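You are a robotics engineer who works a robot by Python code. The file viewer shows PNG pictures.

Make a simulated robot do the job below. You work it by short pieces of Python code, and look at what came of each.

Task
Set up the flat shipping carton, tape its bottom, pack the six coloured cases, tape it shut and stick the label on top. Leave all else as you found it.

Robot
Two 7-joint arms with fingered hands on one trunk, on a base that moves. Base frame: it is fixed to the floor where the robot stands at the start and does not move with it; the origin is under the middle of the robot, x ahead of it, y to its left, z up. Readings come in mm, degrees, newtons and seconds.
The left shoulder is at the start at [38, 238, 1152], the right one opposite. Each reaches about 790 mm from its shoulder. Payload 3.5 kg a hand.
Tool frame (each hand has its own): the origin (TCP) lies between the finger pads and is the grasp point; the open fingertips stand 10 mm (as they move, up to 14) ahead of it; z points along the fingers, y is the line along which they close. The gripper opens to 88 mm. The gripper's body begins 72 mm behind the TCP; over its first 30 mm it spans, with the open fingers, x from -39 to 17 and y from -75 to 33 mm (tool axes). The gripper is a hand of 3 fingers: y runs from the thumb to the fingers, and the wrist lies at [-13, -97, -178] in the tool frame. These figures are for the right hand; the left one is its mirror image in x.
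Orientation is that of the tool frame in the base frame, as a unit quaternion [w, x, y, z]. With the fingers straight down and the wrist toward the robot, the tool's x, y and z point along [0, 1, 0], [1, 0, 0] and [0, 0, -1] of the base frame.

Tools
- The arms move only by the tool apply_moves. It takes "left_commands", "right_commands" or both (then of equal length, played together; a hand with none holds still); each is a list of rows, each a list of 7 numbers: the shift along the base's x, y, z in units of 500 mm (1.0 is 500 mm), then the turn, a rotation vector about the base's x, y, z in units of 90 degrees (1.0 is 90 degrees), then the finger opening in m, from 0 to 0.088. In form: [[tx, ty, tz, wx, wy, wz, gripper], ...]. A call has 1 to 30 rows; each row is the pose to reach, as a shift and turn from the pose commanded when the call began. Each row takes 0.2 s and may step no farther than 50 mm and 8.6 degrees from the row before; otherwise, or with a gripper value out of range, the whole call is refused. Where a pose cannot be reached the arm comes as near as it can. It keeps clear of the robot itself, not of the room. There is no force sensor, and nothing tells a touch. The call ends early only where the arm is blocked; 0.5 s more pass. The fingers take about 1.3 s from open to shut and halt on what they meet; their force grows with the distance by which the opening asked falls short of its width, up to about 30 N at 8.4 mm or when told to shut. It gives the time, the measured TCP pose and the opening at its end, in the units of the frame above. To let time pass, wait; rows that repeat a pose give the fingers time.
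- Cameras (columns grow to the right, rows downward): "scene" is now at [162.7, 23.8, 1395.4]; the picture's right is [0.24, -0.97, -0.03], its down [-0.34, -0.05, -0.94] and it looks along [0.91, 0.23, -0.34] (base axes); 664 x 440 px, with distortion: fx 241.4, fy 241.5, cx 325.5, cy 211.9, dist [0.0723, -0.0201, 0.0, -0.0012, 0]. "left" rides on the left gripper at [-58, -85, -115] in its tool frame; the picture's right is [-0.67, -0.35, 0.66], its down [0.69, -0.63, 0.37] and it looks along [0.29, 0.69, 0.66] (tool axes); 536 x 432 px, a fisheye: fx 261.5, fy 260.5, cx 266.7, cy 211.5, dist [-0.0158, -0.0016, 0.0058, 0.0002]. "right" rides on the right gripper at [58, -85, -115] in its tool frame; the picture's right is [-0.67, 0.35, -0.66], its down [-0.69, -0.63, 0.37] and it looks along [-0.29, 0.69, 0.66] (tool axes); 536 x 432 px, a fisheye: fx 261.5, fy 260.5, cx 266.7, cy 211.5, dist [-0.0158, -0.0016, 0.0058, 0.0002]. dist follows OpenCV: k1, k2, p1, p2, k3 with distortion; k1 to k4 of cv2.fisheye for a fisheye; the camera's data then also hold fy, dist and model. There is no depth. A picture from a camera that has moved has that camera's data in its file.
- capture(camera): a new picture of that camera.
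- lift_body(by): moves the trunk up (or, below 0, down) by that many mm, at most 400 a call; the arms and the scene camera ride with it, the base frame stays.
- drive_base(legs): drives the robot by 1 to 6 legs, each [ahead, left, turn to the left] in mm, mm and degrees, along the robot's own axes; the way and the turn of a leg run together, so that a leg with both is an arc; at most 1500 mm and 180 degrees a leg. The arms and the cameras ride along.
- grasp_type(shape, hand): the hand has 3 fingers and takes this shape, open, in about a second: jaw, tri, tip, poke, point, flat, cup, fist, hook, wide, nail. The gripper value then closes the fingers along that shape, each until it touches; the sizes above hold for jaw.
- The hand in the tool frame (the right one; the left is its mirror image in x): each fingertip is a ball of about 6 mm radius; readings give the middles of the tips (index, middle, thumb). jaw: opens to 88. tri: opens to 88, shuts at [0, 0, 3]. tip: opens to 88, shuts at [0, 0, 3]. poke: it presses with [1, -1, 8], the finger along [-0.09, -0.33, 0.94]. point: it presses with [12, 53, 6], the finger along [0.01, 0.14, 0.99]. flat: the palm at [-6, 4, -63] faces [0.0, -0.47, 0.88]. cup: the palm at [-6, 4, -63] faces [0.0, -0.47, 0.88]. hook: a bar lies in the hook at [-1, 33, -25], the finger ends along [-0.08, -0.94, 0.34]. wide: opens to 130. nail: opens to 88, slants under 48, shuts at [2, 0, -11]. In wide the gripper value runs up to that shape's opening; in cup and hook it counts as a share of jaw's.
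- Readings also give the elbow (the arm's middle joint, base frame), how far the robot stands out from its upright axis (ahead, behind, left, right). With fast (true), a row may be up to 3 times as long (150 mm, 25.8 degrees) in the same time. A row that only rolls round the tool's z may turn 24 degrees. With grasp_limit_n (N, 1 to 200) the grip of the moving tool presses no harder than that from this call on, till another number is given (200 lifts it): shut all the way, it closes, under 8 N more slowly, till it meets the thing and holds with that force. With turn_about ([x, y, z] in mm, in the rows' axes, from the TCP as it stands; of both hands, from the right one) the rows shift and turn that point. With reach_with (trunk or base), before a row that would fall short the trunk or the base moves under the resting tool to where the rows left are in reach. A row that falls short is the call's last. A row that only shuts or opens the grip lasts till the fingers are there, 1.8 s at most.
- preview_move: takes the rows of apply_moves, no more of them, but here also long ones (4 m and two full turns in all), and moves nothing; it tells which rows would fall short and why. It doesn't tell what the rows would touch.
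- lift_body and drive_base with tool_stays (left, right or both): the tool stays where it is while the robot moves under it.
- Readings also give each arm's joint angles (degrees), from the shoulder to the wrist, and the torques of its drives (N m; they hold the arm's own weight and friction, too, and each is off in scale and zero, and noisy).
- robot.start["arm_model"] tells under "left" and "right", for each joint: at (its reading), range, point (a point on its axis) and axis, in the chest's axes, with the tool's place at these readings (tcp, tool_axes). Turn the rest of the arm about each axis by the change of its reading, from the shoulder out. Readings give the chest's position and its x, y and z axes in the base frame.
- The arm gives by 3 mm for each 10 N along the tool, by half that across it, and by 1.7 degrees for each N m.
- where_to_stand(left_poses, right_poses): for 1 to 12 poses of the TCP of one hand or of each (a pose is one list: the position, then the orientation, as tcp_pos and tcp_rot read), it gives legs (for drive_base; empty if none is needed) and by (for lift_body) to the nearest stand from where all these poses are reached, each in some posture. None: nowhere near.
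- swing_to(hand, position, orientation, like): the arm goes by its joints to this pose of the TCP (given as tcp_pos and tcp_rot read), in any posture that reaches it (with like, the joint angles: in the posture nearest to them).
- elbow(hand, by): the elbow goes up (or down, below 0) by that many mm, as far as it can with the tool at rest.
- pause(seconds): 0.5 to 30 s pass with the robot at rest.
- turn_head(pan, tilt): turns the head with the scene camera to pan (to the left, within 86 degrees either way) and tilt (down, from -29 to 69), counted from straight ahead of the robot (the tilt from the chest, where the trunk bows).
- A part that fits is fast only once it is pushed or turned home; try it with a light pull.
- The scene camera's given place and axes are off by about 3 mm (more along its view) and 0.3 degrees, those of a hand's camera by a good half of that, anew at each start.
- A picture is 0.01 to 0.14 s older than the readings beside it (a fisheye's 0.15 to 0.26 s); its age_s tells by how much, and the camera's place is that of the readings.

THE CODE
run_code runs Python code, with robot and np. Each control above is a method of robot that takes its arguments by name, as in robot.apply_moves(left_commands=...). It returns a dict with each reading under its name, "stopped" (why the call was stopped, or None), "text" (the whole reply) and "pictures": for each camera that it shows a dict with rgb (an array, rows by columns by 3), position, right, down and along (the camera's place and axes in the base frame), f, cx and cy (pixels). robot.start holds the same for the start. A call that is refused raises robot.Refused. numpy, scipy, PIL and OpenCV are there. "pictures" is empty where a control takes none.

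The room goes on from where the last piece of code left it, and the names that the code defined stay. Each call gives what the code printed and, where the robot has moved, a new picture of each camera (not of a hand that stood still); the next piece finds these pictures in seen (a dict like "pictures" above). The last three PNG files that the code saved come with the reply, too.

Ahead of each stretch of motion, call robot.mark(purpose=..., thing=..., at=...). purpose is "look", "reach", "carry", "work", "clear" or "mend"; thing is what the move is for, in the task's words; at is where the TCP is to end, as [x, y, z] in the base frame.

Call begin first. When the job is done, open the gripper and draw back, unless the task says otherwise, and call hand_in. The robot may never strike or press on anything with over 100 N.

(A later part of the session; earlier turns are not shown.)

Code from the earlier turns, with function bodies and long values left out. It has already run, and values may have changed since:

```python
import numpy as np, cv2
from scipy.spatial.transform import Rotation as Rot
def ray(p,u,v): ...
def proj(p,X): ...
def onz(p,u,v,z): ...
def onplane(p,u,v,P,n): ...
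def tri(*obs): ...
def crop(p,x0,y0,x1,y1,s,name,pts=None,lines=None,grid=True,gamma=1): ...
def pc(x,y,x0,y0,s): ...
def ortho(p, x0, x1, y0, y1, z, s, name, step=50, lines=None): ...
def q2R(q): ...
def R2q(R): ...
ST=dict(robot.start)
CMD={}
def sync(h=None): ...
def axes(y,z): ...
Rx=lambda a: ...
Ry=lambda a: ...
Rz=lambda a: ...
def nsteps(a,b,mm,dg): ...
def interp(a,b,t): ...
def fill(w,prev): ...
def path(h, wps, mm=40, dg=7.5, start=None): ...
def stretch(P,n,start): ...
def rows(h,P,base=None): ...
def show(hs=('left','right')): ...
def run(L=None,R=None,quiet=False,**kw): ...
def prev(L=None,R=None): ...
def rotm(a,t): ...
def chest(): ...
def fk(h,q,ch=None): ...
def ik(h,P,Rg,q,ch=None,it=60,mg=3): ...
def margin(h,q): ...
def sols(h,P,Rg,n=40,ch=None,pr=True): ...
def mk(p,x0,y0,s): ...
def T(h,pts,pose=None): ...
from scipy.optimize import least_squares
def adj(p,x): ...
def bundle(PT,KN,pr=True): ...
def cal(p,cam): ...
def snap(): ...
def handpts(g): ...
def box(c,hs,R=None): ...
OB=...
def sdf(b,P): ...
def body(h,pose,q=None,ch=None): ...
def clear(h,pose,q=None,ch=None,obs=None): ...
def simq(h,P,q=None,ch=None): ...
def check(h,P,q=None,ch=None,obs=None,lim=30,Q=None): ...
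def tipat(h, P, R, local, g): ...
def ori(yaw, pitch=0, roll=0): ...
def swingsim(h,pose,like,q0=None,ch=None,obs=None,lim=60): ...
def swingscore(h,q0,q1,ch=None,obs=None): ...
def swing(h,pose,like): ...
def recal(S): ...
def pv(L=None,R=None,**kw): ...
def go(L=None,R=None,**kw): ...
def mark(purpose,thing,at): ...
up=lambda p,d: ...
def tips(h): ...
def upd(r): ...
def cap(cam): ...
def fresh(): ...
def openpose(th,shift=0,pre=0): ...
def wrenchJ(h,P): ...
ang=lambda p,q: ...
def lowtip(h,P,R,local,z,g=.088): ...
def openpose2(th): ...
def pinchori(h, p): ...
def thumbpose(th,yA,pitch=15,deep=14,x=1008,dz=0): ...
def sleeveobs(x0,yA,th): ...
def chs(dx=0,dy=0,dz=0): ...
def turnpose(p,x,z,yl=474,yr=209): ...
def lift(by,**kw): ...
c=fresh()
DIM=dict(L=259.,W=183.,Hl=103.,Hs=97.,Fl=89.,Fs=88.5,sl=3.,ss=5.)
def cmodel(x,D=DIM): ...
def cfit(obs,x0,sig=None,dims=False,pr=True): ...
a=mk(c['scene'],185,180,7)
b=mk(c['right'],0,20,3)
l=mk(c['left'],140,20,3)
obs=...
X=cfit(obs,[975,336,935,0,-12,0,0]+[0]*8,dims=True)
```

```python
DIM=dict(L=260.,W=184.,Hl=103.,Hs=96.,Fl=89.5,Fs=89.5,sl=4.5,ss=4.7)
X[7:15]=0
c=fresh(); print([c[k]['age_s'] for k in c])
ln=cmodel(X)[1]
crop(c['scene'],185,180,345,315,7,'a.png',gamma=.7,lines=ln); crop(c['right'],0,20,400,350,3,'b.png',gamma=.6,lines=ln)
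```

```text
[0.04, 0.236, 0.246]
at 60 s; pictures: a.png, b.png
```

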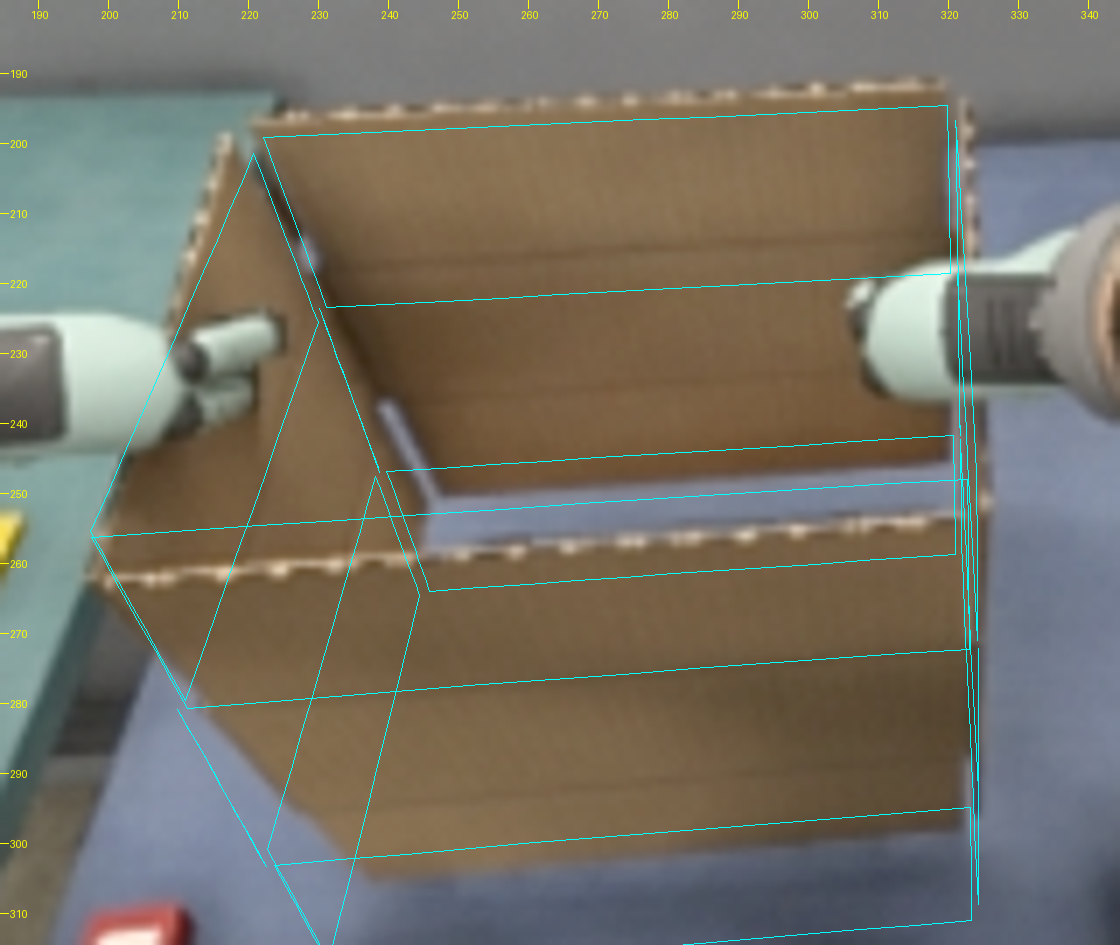

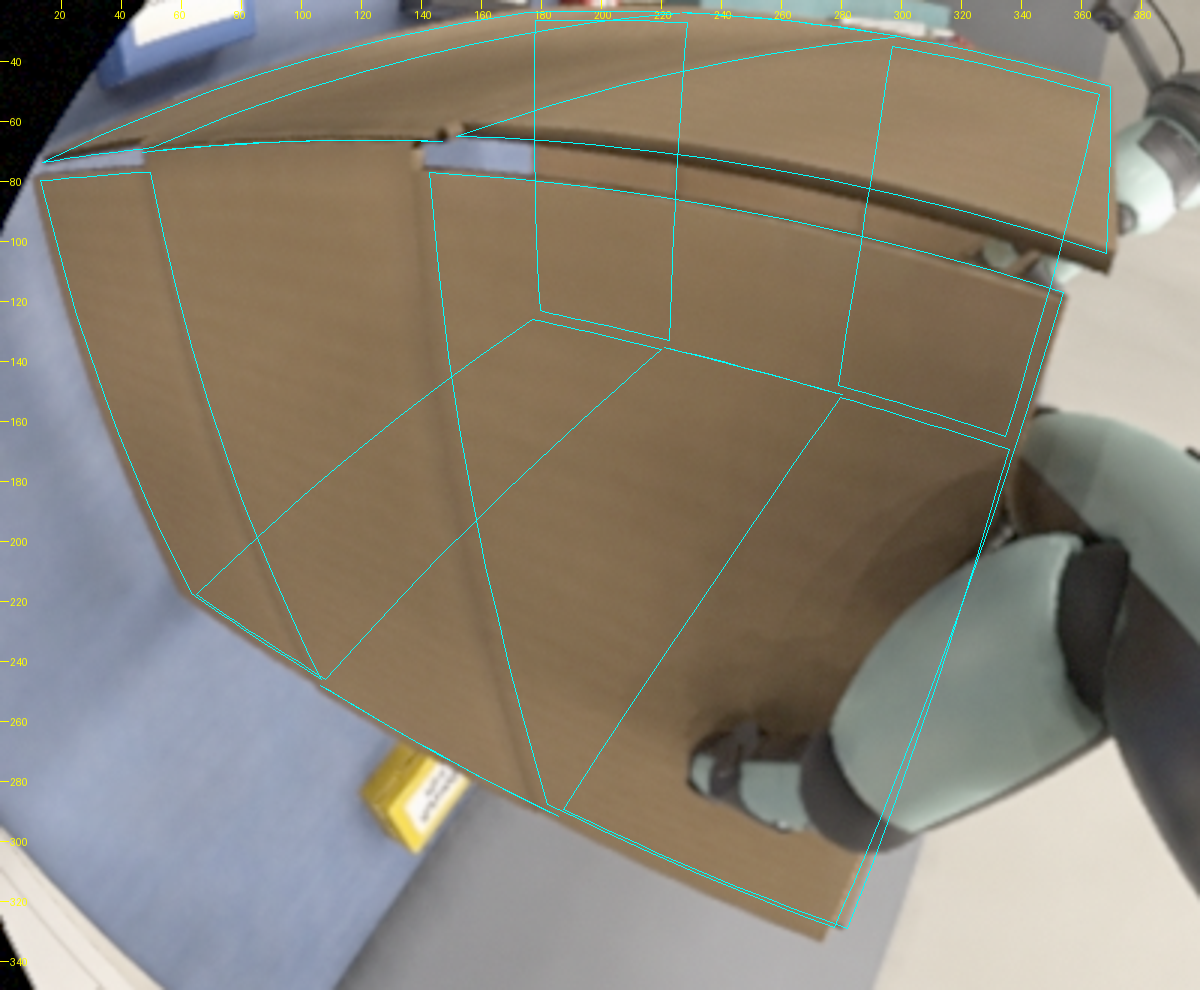

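```python
r=upd(robot.pause(seconds=1.0)); print(ST['clock'])
c=fresh()
crop(c['scene'],185,180,345,315,7,'a.png',gamma=.7,lines=ln); crop(c['right'],0,20,400,350,3,'b.png',gamma=.6,lines=ln); crop(c['left'],140,20,536,330,3,'c.png',gamma=.6,lines=ln)
```

```text
61.2
at 61 s; pictures: scene, a.png, b.png, c.png
```

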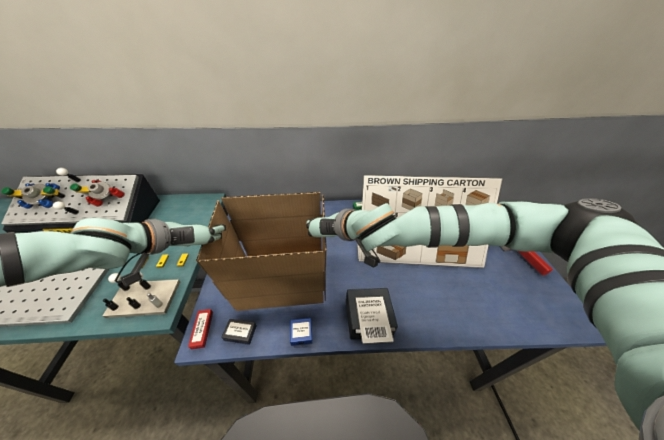

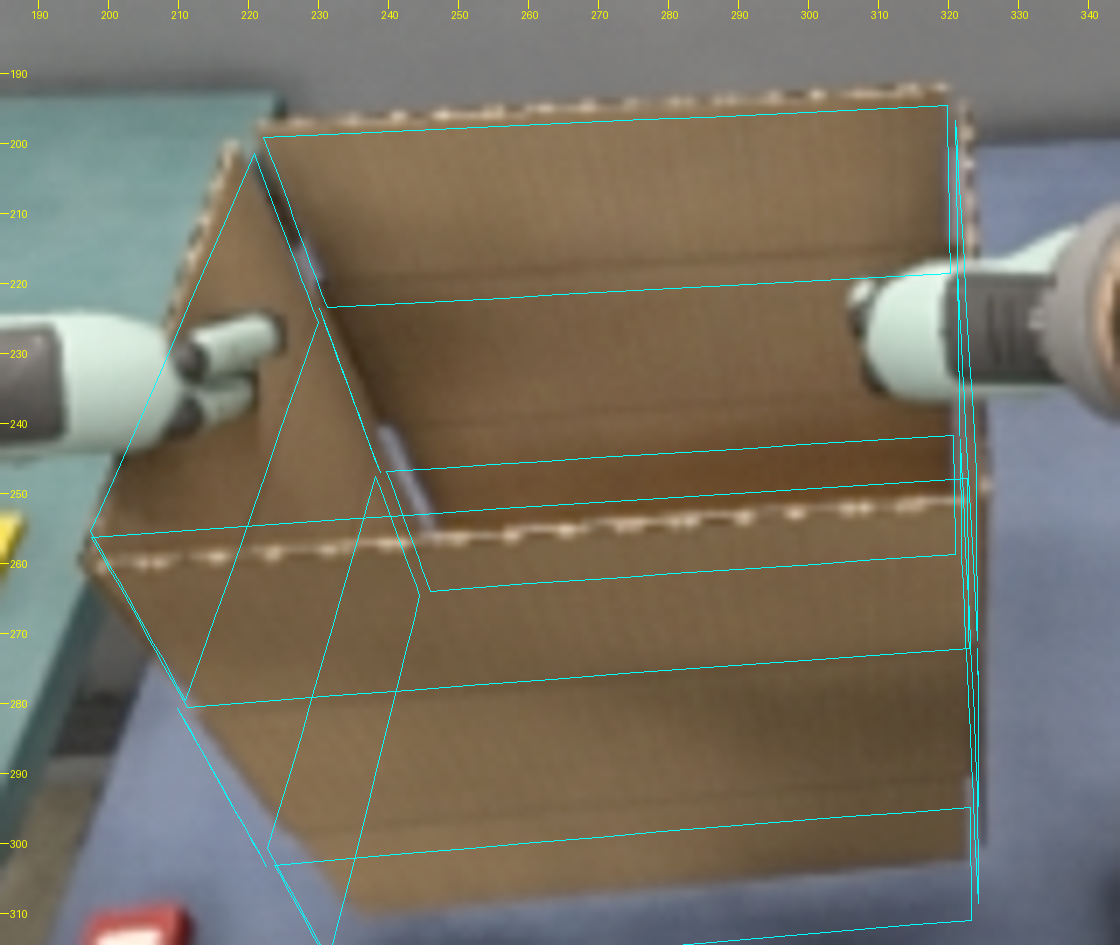

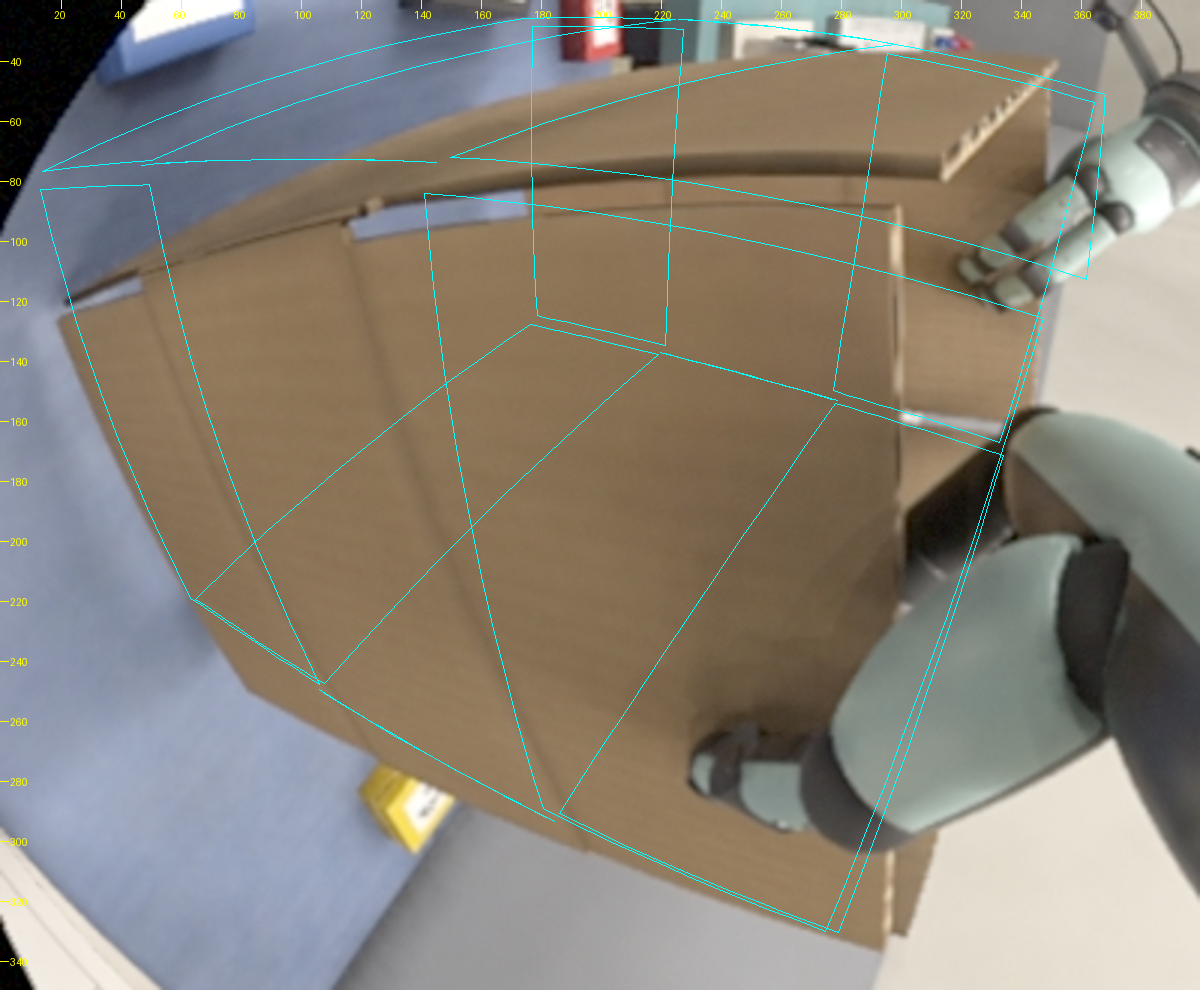

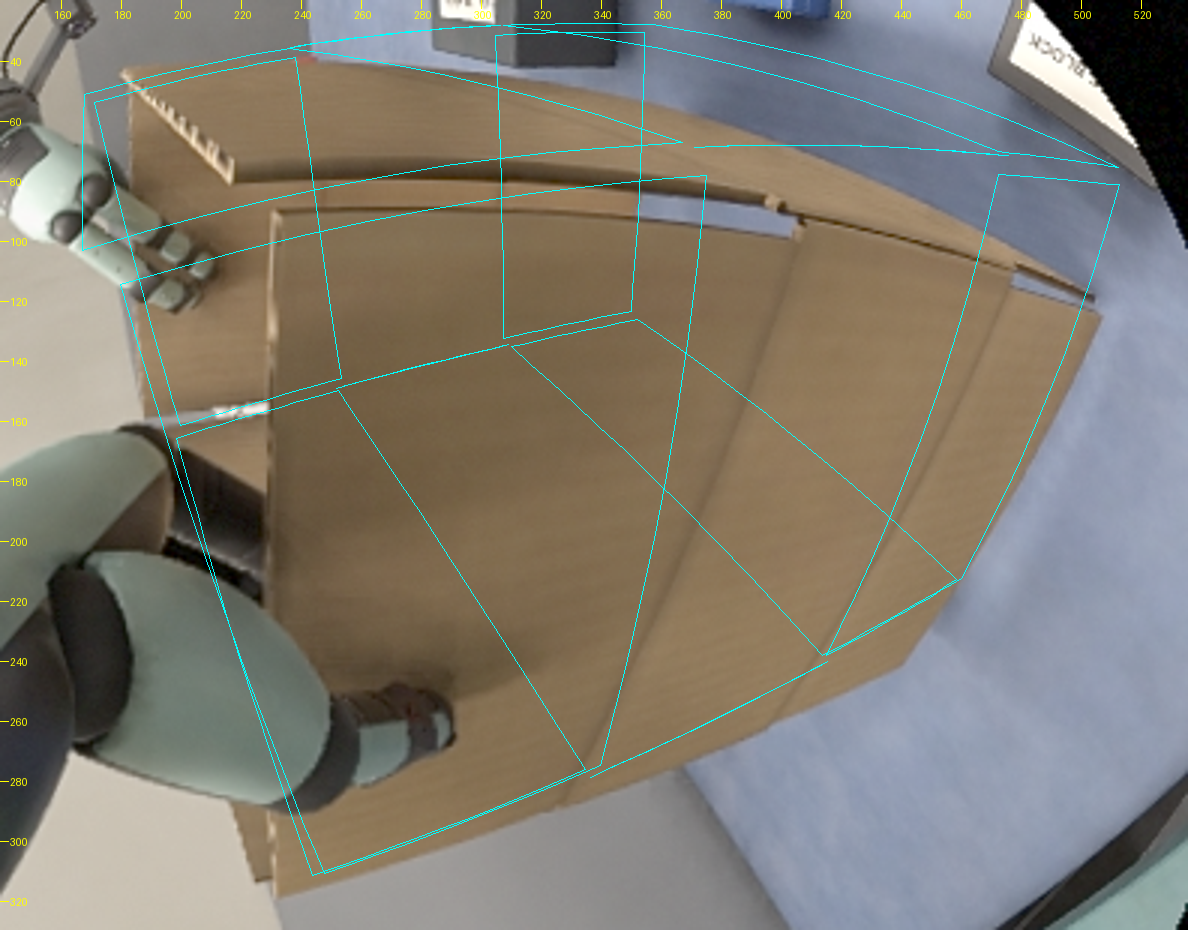

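```python
def drive(legs,**kw):
    t0=ST['clock']; r=upd(robot.drive_base(legs=legs,**kw))
    if r['stopped']: print(r['text'])
    if 'tool_stays' not in kw: sync()
    else:
        for h in('left','right'):
            if kw['tool_stays'] not in(h,'both'): sync(h)
    show(); print('took',round(ST['clock']-t0,1)); return r
mark('carry','flat shipping carton',[1008,340,1010])
r=drive([[88,0,-0.7]])
r=upd(robot.turn_head(pan=5,tilt=52))
PP=[turnpose(40+40*s,CMD['left'][0][0]+(1008-CMD['left'][0][0])*s,1036.5-14*s,471,206) for s in np.linspace(0,1,8)[1:]]
PL=[p[0] for p in PP];PR=[p[1] for p in PP]
ob={k:v for k,v in OB.items() if k!='sleeve'}
check('left',PL,obs=ob);check('right',PR,obs=ob); print(pv(PL,PR))
```

```text
left pos [1050.1  467.5 1036.9] err [0. 0. 0.] [0. 0. 0.] w 6.6 q [ 67.8  81.9 -88.5 114.2  49.4  -4.6 -25.3] elbow [ 727.2  736.1 1298.7]
right pos [1046.9  202.9 1036.3] err [0. 0. 0.] [0. 0. 0.] w 2.5 q [ 66.8  49.2 -76.6 114.4  34.7 -46.1  12.4] elbow [ 831.  -163.7 1215.7]
base [542.0, 240.3, 0.1] chest [529.8, 234.9, 1271.0] t 62.9
took 1.7
left n 7 ik err 0.002 @ 1 margin 3 qend [ 112.   62. -144.   98.    0.   35.   49.]
  clear: {}
right n 7 ik err 0.0 @ 3 margin 33 qend [ 87.  47. -92.  98. 113. -38. -24.]
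  clear: {}
every row is in reach
left fingertips at the last pose, as now bent (base frame): [[1001.0, 458.0, 1020.0], [1016.0, 458.0, 1022.0], [1005.0, 472.0, 1022.0]]
right fingertips at the last pose, as now bent (base frame): [[1000.0, 205.0, 1021.0], [1015.0, 206.0, 1024.0], [1005.0, 192.0, 1021.0]]
at 64 s; pictures: scene, right, left
```

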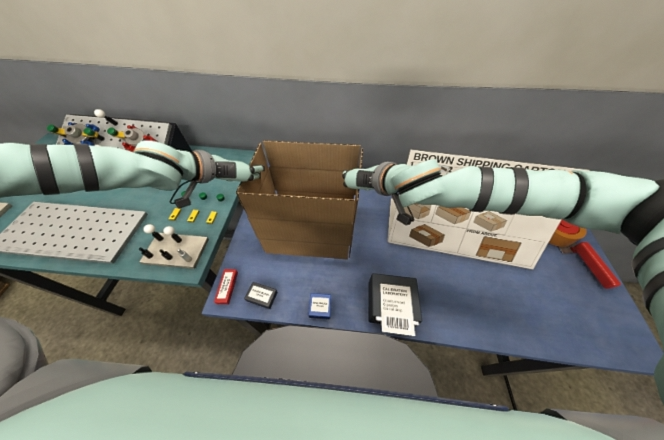

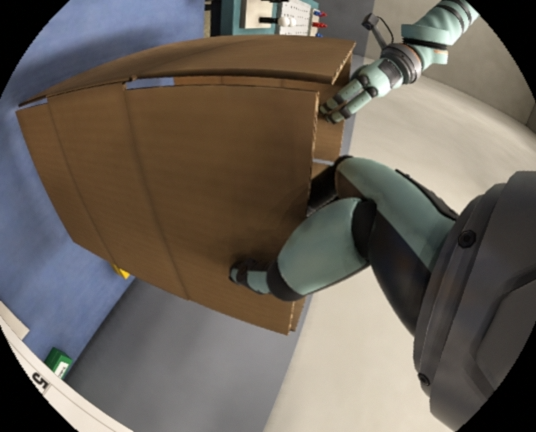

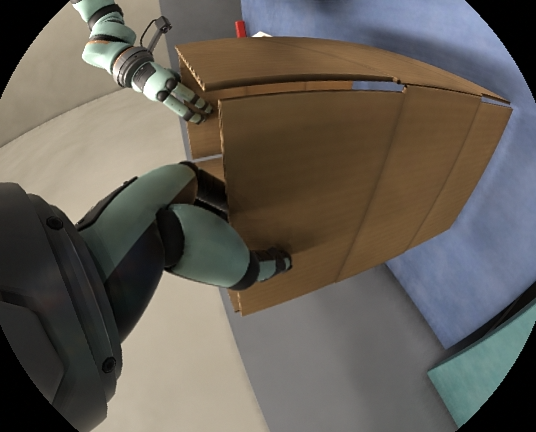

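```python
def elbow(h,by):
    r=upd(robot.elbow(hand=h,by=by))
    if r['stopped']: print(r['text'])
    show([h]); return r
r=elbow('left',-140)
zs=[1035,1033,1030,1027,1023,1019,1015,1012,1010]
PP=[turnpose(40+40*min(1,s*1.15),1049+(1008-1049)*min(1,s*1.15),z,469,204) for s,z in zip(np.linspace(0,1,10)[1:],zs)]
PL=[p[0] for p in PP];PR=[p[1] for p in PP]
QL=check('left',PL,obs=ob);QR=check('right',PR,obs=ob); print(QL[::2].round())
```

```text
left pos [1046.8  466.8 1037.3] err [-3.3 -0.7  0.4] [0. 0. 0.] w 6.1 q [ 25.8  65.4 -30.2 112.5  86.2 -39.4 -62. ] elbow [ 682.3  730.7 1158. ]
base [541.6, 240.3, 0.1] chest [526.7, 234.5, 1270.5] t 65.7
left n 9 ik err 0.0 @ 0 margin 33 qend [ 45.  65. -45.  97. 123. -72. -44.]
  clear: {}
right n 9 ik err 0.0 @ 4 margin 33 qend [ 85.  47. -93.  97. 111. -37. -25.]
  clear: {}
[[ 28.  66. -32. 111.  90. -44. -58.]
 [ 34.  67. -36. 109. 100. -52. -54.]
 [ 39.  67. -39. 105. 110. -60. -50.]
 [ 43.  66. -43. 100. 119. -69. -46.]
 [ 45.  65. -45.  97. 123. -72. -44.]]
at 66 s; pictures: scene
```

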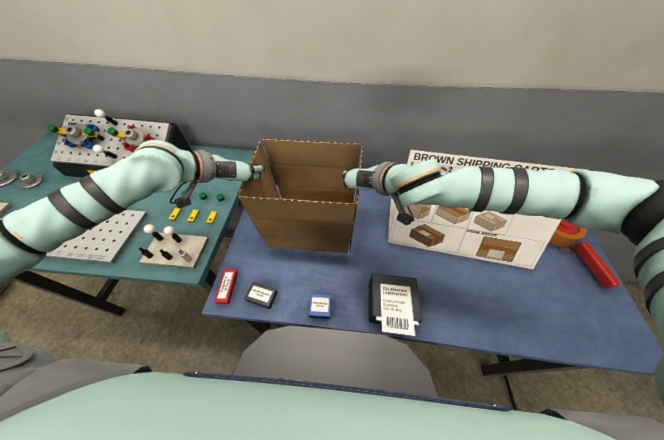

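```python
sync()
seq=[(46,1042,1036),(53,1033,1035),(60,1023,1033),(67,1013,1030),(73,1005,1026),(78,1001,1021),(80,1002,1017),(80,1006,1013),(80,1010,1010),(80,1010,1009)]
PP=[turnpose(p,x,z,469,204) for p,x,z in seq]
PL=[p[0] for p in PP];PR=[p[1] for p in PP]
r=go(PL,PR); print(ST['left_fingertips'],ST['right_fingertips'])
c=fresh(); crop(c['scene'],225,130,385,280,7,'a.png',gamma=.7)
```

```text
left pos [1009.6  470.6 1010. ] err [-0.4  1.6  1. ] [0.  0.1 0. ] w 6.5 q [ 45.1  65.3 -44.6  97.4 122.9 -72.6 -43.9] elbow [ 745.   712.1 1200.9]
right pos [1008.8  203.4 1009.4] err [-1.2 -0.6  0.4] [-0.   0.   0.1] w 2.5 q [ 82.8  47.2 -89.2  97.2 110.7 -39.8 -24.4] elbow [ 854.9 -130.8 1280.2]
base [541.6, 240.3, 0.1] chest [524.5, 235.2, 1270.0] t 67.9
[[-4.9, 13.2, 3.4], [10.4, 13.7, 3.0], [-0.3, -0.9, 1.1]] [[6.3, 0.6, 1.7], [-10.0, 0.1, 2.7], [0.8, -12.5, 1.9]]
at 68 s; pictures: scene, right, left, a.png
```

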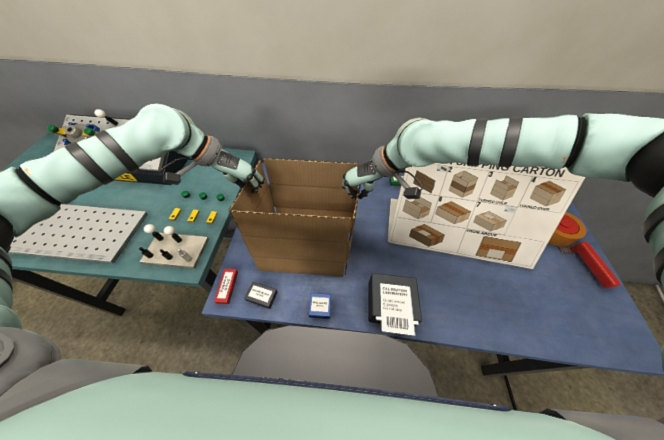

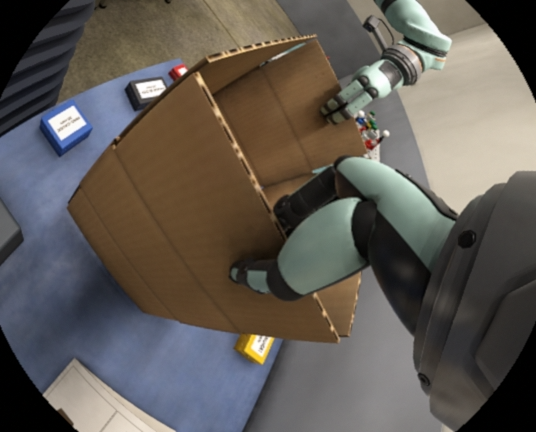

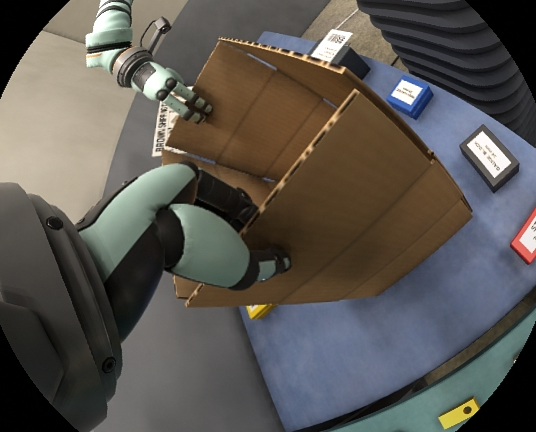

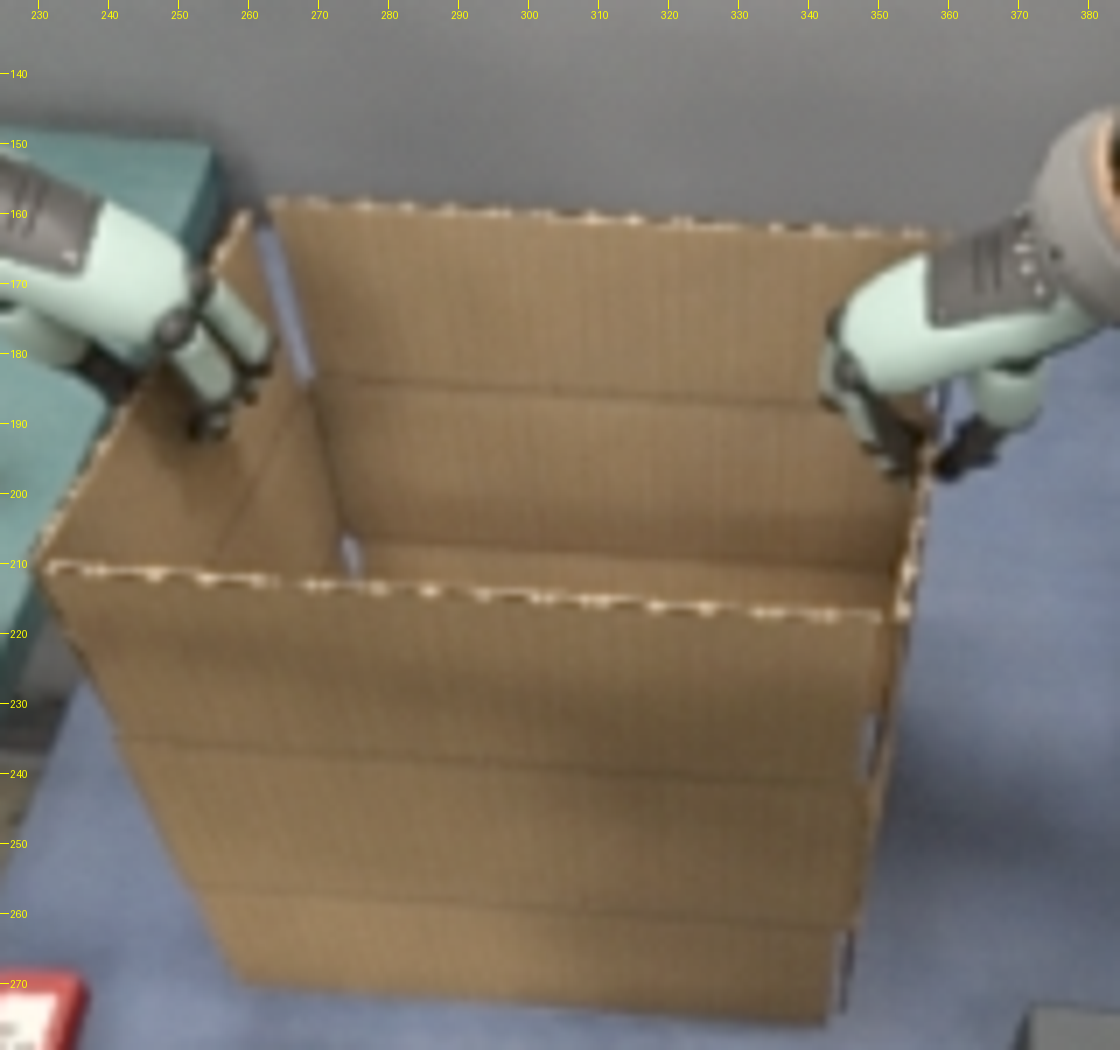

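```python
a=mk(c['scene'],225,130,7); R_=lambda u,v:(c['right'],u,v); L_=lambda u,v:(c['left'],u,v)
obs=[('Ful',a(270,202)),('Nul',a(47,566)),('Nur',a(882,615)),('Luf',a(247,213)),('Run',a(903,615)),('Ndl',a(243,983)),('Ndr',a(826,1026)),('Rdn',a(842,1014)),('Fulc',a(318,375)),('Ndrc',a(835,929)),
('Run',R_(196,74)),('Ruf',R_(339,343)),('Rdf',R_(143,313)),('Rdn',R_(68,208)),('Nul',R_(316,37)),('Fur',R_(350,336)),
('Lun',L_(356,90)),('Luf',L_(187,306)),('Ldn',L_(472,216)),('Ldf',L_(377,295)),('Nur',L_(219,38)),('Nul',L_(345,69)),('Ful',L_(177,297))]
X=cfit(obs,[1002,332,902,0,0,0,0]+[0]*8,dims=True); ln=cmodel(X)[1]
crop(c['right'],0,0,536,432,2,'a.png',gamma=.7,lines=ln); crop(c['left'],0,0,536,432,2,'b.png',gamma=.7,lines=ln)
print({k:cmodel(X)[0][k] for k in('Ndl','Ndr','Fdl','Fdr','Lunc','Lufc','Runc','Rufc')}); print(tips('left'),tips('right'))
```

```text
pos [991.6 331.1 905.5] rot [-0.1  3.8  0.2] skew -7.7 flaps [ 0.6  0.6 -3.  -2.7  1.9 -0.  -0.9 -0.8]
res {'Fuls': 0.3, 'Nuls': 0.5, 'Nurs': 1.3, 'Lufs': 0.7, 'Runs': 1.1, 'Ndls': 0.2, 'Ndrs': 0.1, 'Rdns': 0.7, 'Fulcs': 0.6, 'Ndrcs': 0.6, 'Runr': 2.7, 'Rufr': 1.5, 'Rdfr': 1.9, 'Rdnr': 0.4, 'Nulr': 1.7, 'Furr': 0.7, 'Lunl': 0.1, 'Lufl': 1.7, 'Ldnl': 0.4, 'Ldfl': 1.2, 'Nurl': 0.6, 'Null': 2.0, 'Full': 0.3}
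{'L': np.float64(261.0), 'W': np.float64(183.4), 'Hl': np.float64(102.9), 'Hs': np.float64(95.6), 'Fl': np.float64(89.2), 'Fs': np.float64(88.7), 'sl': np.float64(4.1), 'ss': np.float64(5.0)}
{'Ndl': array([894.2, 469.4, 771. ]), 'Ndr': array([895.1, 216.4, 771.3]), 'Fdl': array([1072.4,  445.6,  759.2]), 'Fdr': array([1073.2,  192.6,  759.5]), 'Lunc': array([908.8, 472. , 959.4]), 'Lufc': array([1079.9,  449.4,  948.1]), 'Runc': array([909.6, 213. , 959.7]), 'Rufc': array([1080.8,  190.4,  948.4])}
[[1005.4  457.4 1005.8]
 [1020.4  456.9 1008.8]
 [1009.5  471.5 1008.9]] [[1002.9  204.  1006.6]
 [1019.1  203.5 1008.5]
 [1008.4  190.9 1007.4]]
at 68 s; pictures: a.png, b.png
```

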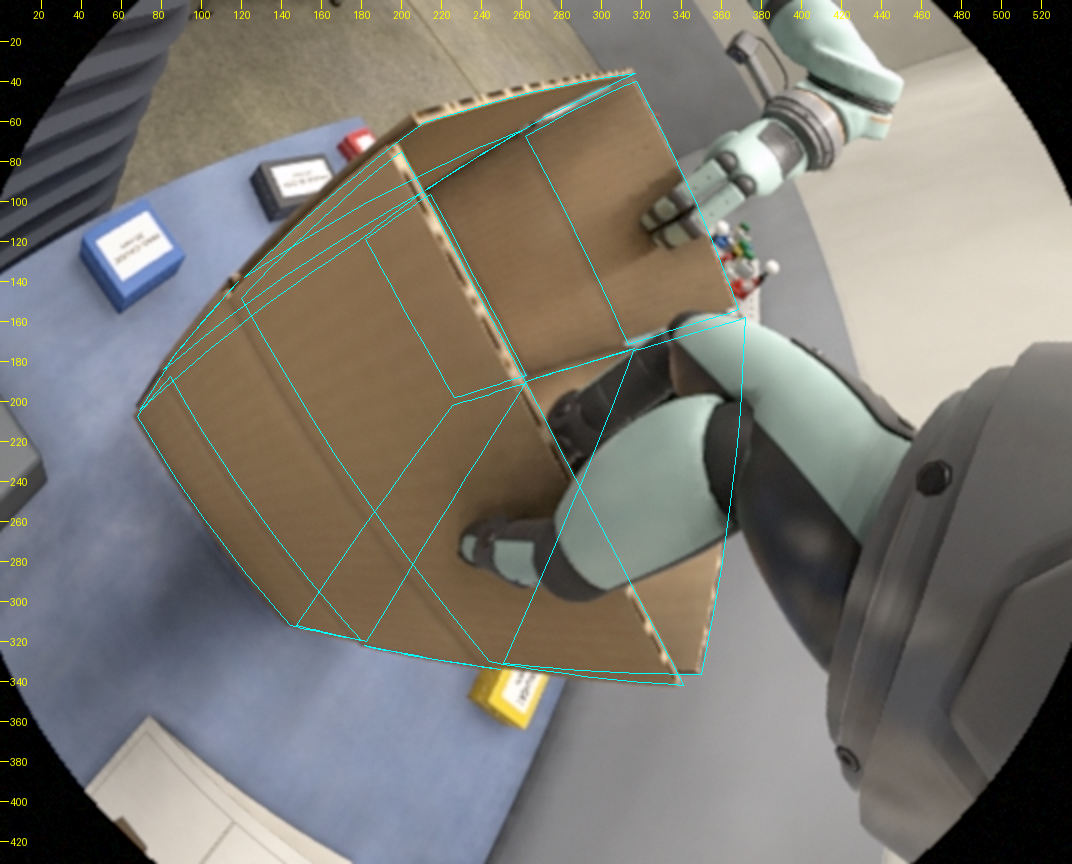

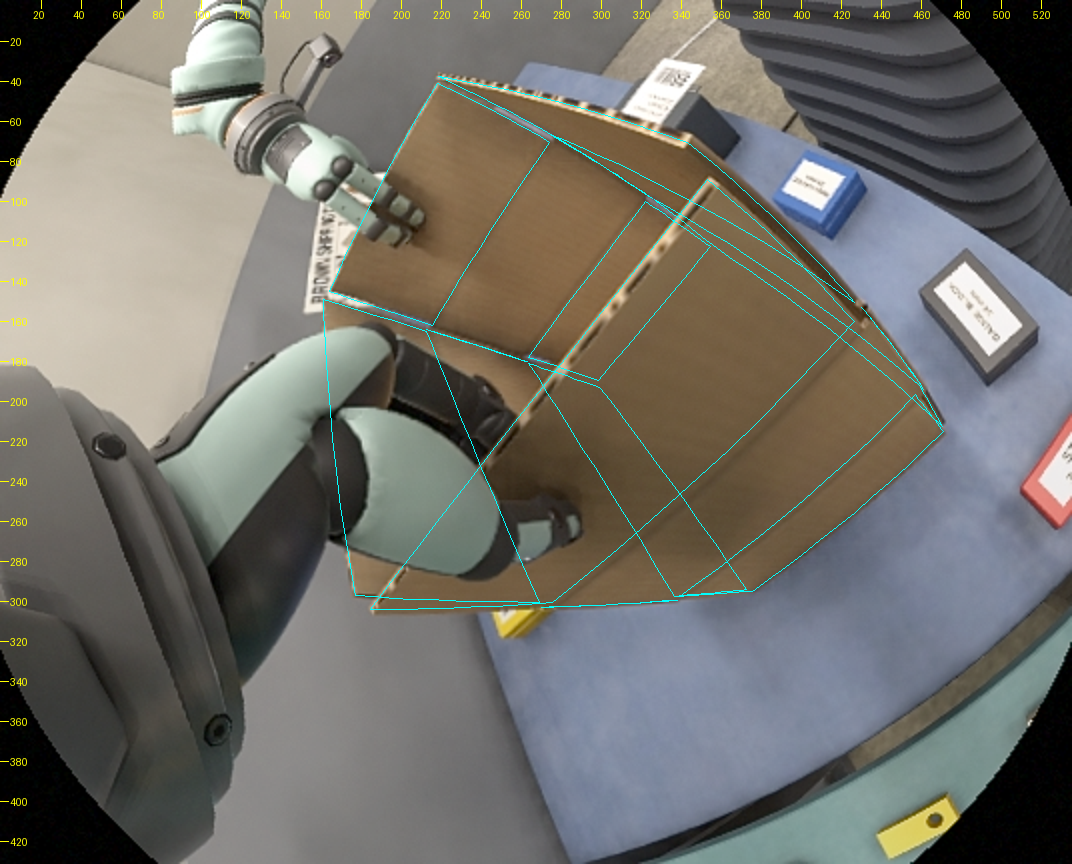

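```python
DIM=dict(L=260.5,W=183.5,Hl=103.,Hs=96.,Fl=89.3,Fs=89.,sl=4.3,ss=4.8)
PP=[turnpose(81,1003,1007,469,204),turnpose(82,996,1004.5,469,204),turnpose(82,994,1003.5,469,204)]
PL=[p[0] for p in PP];PR=[p[1] for p in PP]
PL.append([PL[-1][0]+[0,-7,0],PL[-1][1],.05]);PR.append([PR[-1][0]+[0,0,0],PR[-1][1],.05])
mark('clear','flat shipping carton',PR[-1][0])
r=go(PL,PR,grasp_limit_n=200); print(ST['left_fingertips'],ST['right_fingertips'])
c=fresh(); X2=np.array([981.5,331,902,0,0,0,-7.7]+[0]*8); ln=cmodel(X2)[1]
crop(c['scene'],225,130,385,290,6,'a.png',gamma=.7,lines=ln)
```

```text
left pos [ 993.7  464.4 1003.4] err [-0.3  2.4 -0.1] [ 0.1 -0.3 -0.3] w 49.2 q [ 44.1  65.9 -45.3 100.5 121.9 -71.9 -41.3] elbow [ 739.9  718.8 1199. ]
right pos [ 993.9  204.  1003.8] err [-0.1  0.   0.3] [-0.2  0.1  0.2] w 49.4 q [ 82.7  47.7 -90.1  99.8 109.7 -39.5 -21.8] elbow [ 853.  -137.4 1279.1]
base [541.6, 240.3, 0.1] chest [527.0, 235.1, 1269.6] t 69.9
[[-5.2, 31.4, 3.1], [9.2, 32.4, 3.8], [-0.4, -30.9, 1.9]] [[5.5, 29.9, 2.7], [-9.2, 30.9, 2.8], [-0.1, -34.3, 1.7]]
at 70 s; pictures: scene, right, left, a.png
```

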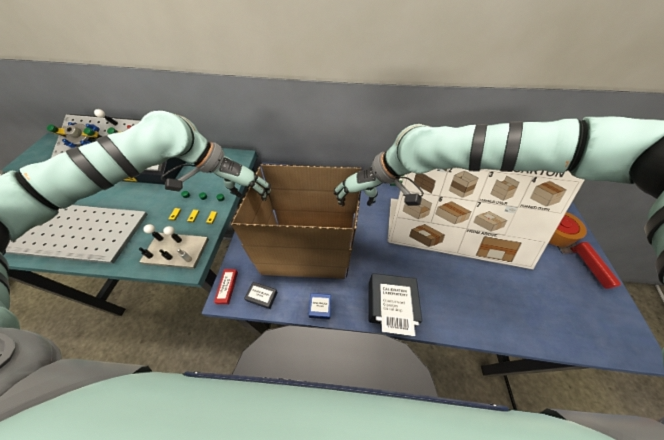

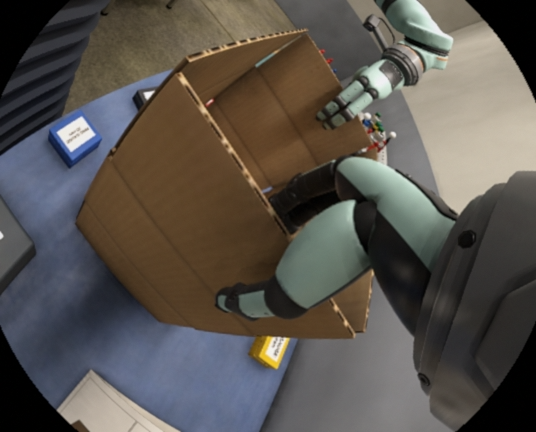

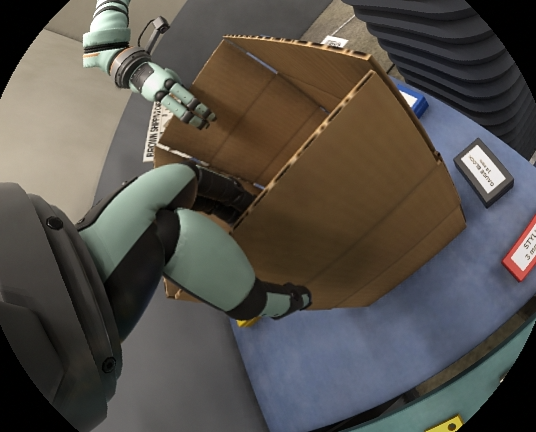

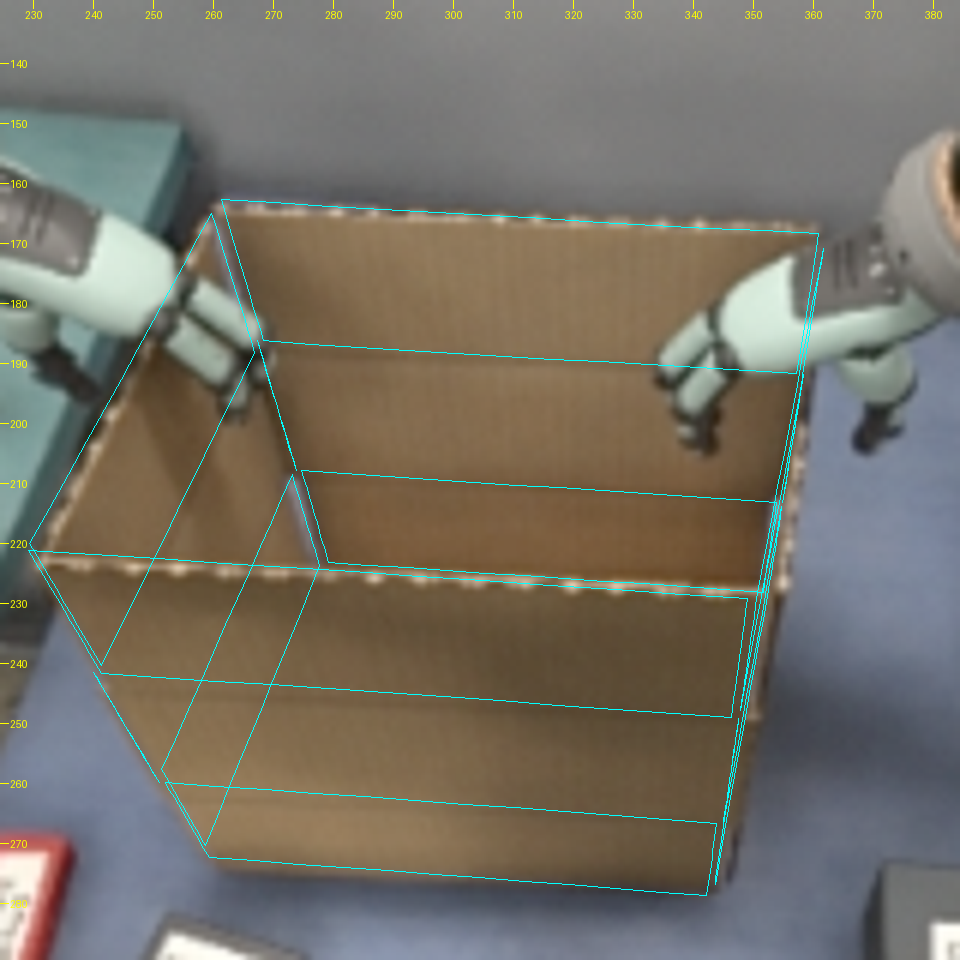

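```python
a=mk(c['scene'],225,130,6); R_=lambda u,v:(c['right'],u,v); L_=lambda u,v:(c['left'],u,v)
obs=[('Ful',a(219,208)),('Fur',a(815,227)),('Nul',a(44,563)),('Nur',a(762,595)),('Run',a(781,588)),('Ndl',a(216,870)),('Ndr',a(712,897)),('Rdn',a(729,882)),
('Run',R_(176,73)),('Ruf',R_(353,338)),('Rdf',R_(163,322)),('Rdn',R_(76,225)),('Nul',R_(307,31)),('Fur',R_(365,331)),
('Lun',L_(373,71)),('Ldn',L_(466,226)),('Ldf',L_(371,305)),('Nur',L_(224,37)),('Nul',L_(371,57)),('Ful',L_(167,297))]
X=cfit(obs,X2,sig=[100]*3+[1,1,30]+[15]+[2]*8); CP,ln=cmodel(X)
print({k:CP[k] for k in('Ndl','Ndr','Fdl','Fdr','Lunc','Lufc','Runc','Rufc')})
```

```text
pos [977.5 329.1 902.2] rot [-0.  -0.   1.8] skew -7.5 flaps [ 0.9 -0.7  0.5 -1.8  0.8 -0.  -0.9 -0.3]
res {'Fuls': 0.6, 'Furs': 0.5, 'Nuls': 1.4, 'Nurs': 0.4, 'Runs': 1.4, 'Ndls': 0.5, 'Ndrs': 0.7, 'Rdns': 0.8, 'Runr': 3.2, 'Rufr': 2.0, 'Rdfr': 1.9, 'Rdnr': 1.0, 'Nulr': 1.0, 'Furr': 1.6, 'Lunl': 0.5, 'Ldnl': 0.6, 'Ldfl': 4.2, 'Nurl': 0.6, 'Null': 3.0, 'Full': 0.4}
{'Ndl': array([883.6, 464.5, 761.7]), 'Ndr': array([891.7, 211.7, 761.8]), 'Fdl': array([1064.5,  446.5,  761.7]), 'Fdr': array([1072.7,  193.7,  761.8]), 'Lunc': array([887.3, 467.1, 950.7]), 'Lufc': array([1059.4,  450.1,  950.7]), 'Runc': array([895.6, 208.2, 950.7]), 'Rufc': array([1067.7,  191.2,  950.8])}
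at 70 s; pictures: none, as the robot has not moved
```

```python
def foldpose(h,al,x,yw,zc,r=50,g=.05,tilt=15,p=85,off=7.5):
    s=-1 if h=='left' else 1; t=np.radians(al)
    b=[x,yw+s*(r*np.sin(t)-off*np.cos(t)),zc+r*np.cos(t)+off*np.sin(t)]
    return tipat(h,b,Rx(s*tilt)*pinchori(h,p),[0,-(g*500+6),3],g)
als=[-8,2,14,28,42,56,70,84,97,109,119,124]
PL=[foldpose('left',al,972+(0 if al>0 else 8),459,950.5,tilt=min(15,7+4*i)) for i,al in enumerate(als)]
PR=[foldpose('right',al,1000,199,950.5,tilt=min(15,7+4*i)) for i,al in enumerate(als)]
check('left',PL,obs=ob);check('right',PR,obs=ob)
def handgap(pl,pr):
    A_,ra,ta=body('left',pl);B_,rb,tb=body('right',pr); d=np.linalg.norm(A_[:,None]-B_[None],axis=2)-ra[:,None]-rb[None]; i,j=np.unravel_index(d.argmin(),d.shape); return round(d.min()),ta[i],tb[j]
print([handgap(a_,b_)[0] for a_,b_ in zip(PL,PR)]); print(pv(PL,PR))
```

```text
left n 12 ik err 0.001 @ 3 margin 31 qend [ 35.  53. -45.  95. 123. -62. -53.]
  clear: {}
right n 12 ik err 0.001 @ 7 margin 41 qend [ 66.  34. -80.  83. 119. -33. -46.]
  clear: {}
[132, 121, 107, 83, 61, 42, 28, 19, 16, 18, 22, 26]
every row is in reach
left fingertips at the last pose, as now bent (base frame): [[968.0, 353.0, 945.0], [982.0, 353.0, 946.0], [973.0, 415.0, 930.0]]
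right fingertips at the last pose, as now bent (base frame): [[995.0, 302.0, 944.0], [1009.0, 302.0, 945.0], [1000.0, 239.0, 928.0]]
at 70 s; pictures: scene
```

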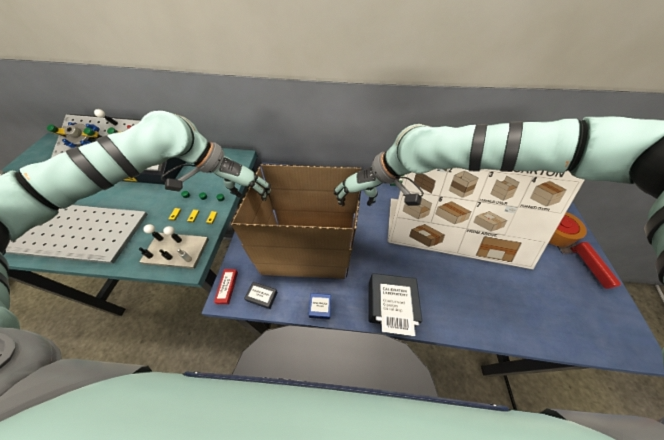

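```python
mark('work','short bottom flaps',PR[-1][0])
r=go(PL[:7],PR[:7]); print(ST['left_fingertips'],ST['right_fingertips'],ST['left_joint torques'],ST['right_joint torques'])
c=fresh(); crop(c['scene'],225,130,385,290,6,'a.png',gamma=.7,lines=ln)
```

```text
left pos [972.9 387.5 988.7] err [1.2 2.1 3.1] [ 0.6 -0.   0.3] w 51.5 q [ 38.2  58.  -43.4 101.5 123.8 -63.2 -45.1] elbow [ 738.3  696.  1151.5]
right pos [999.1 267.7 987.7] err [-0.6 -4.9  2.1] [-0.3  0.1  0.1] w 51.3 q [ 71.9  39.1 -81.2  90.  118.9 -33.2 -38.3] elbow [ 859.5 -107.2 1220.6]
base [541.6, 240.3, 0.1] chest [525.9, 234.4, 1270.0] t 71.8
[[-5.1, 30.7, 2.8], [9.2, 30.9, 3.8], [2.0, -33.1, 3.2]] [[5.5, 29.9, 2.7], [-8.7, 31.1, 3.1], [0.9, -33.2, 3.2]] [8.76, 4.42, 3.95, 2.89, 0.56, 0.55, 0.06] [15.54, 1.29, 4.69, 1.7, 0.29, 0.81, 0.23]
at 72 s; pictures: scene, right, left, a.png
```

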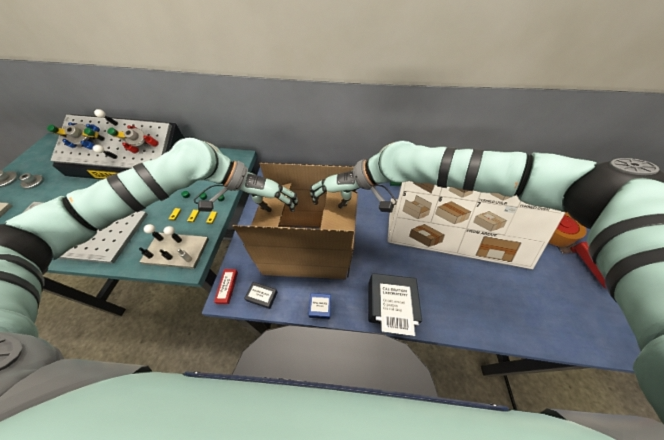

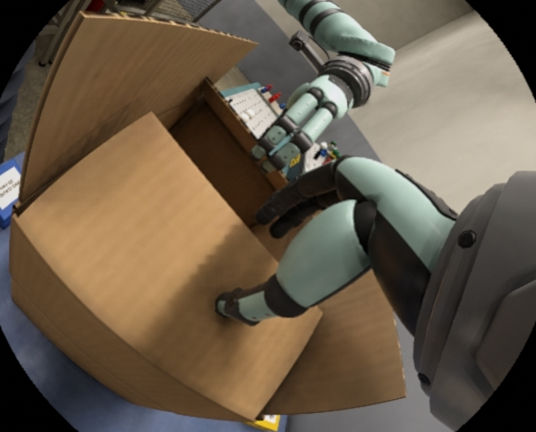

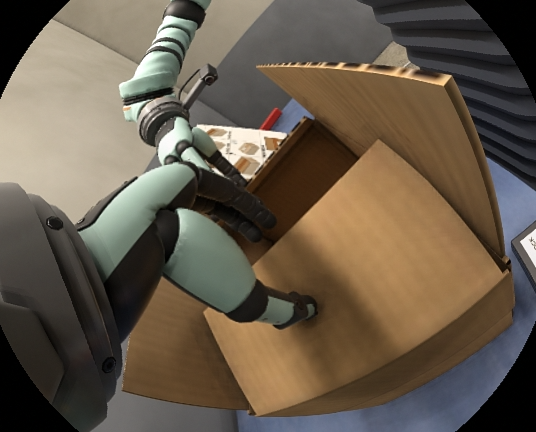

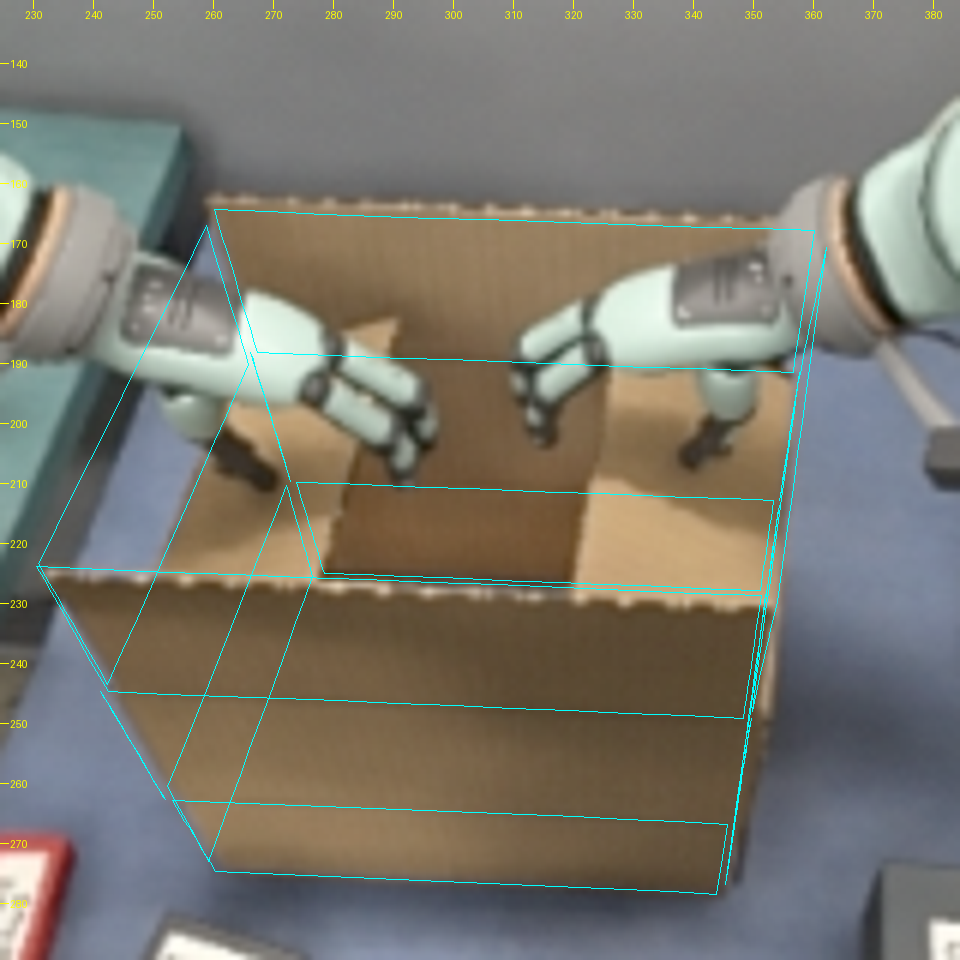

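```python
als=[80,90,100,110,119,126]
PL=[foldpose('left',al,973+i*.5,459,950.5,r=52) for i,al in enumerate(als)]
PR=[foldpose('right',al,999-i*.5,199,950.5,r=52) for i,al in enumerate(als)]
r=go(PL[:3],PR[:3]); print(ST['left_fingertips'],ST['right_fingertips'],ST['left_joint torques'],ST['right_joint torques'])
c=fresh(); crop(c['scene'],225,130,385,290,6,'a.png',gamma=.7,lines=ln)
```

```text
left pos [973.4 377.6 963.2] err [-0.3  0.3  3.4] [ 0.  -0.1  0.2] w 45.3 q [ 36.7  54.7 -44.2  98.9 121.9 -61.9 -47.8] elbow [ 737.8  686.9 1135.4]
right pos [996.6 279.  962.5] err [-1.1 -1.7  2.7] [-0.   0.3 -0.1] w 44.6 q [ 69.1  35.9 -81.1  86.7 117.5 -32.1 -40.6] elbow [ 854.  -100.2 1193.5]
base [541.6, 240.3, 0.1] chest [526.0, 234.5, 1270.0] t 72.9
[[-5.1, 30.7, 2.8], [9.2, 30.9, 3.8], [0.1, -25.7, 2.7]] [[5.5, 29.9, 2.7], [-8.7, 31.1, 3.1], [2.5, -25.3, 2.1]] [8.24, 5.52, 3.87, 2.16, 0.04, -0.01, 0.03] [14.56, 2.59, 4.08, 0.84, -0.09, 0.16, 0.0]
at 73 s; pictures: scene, right, left, a.png
```

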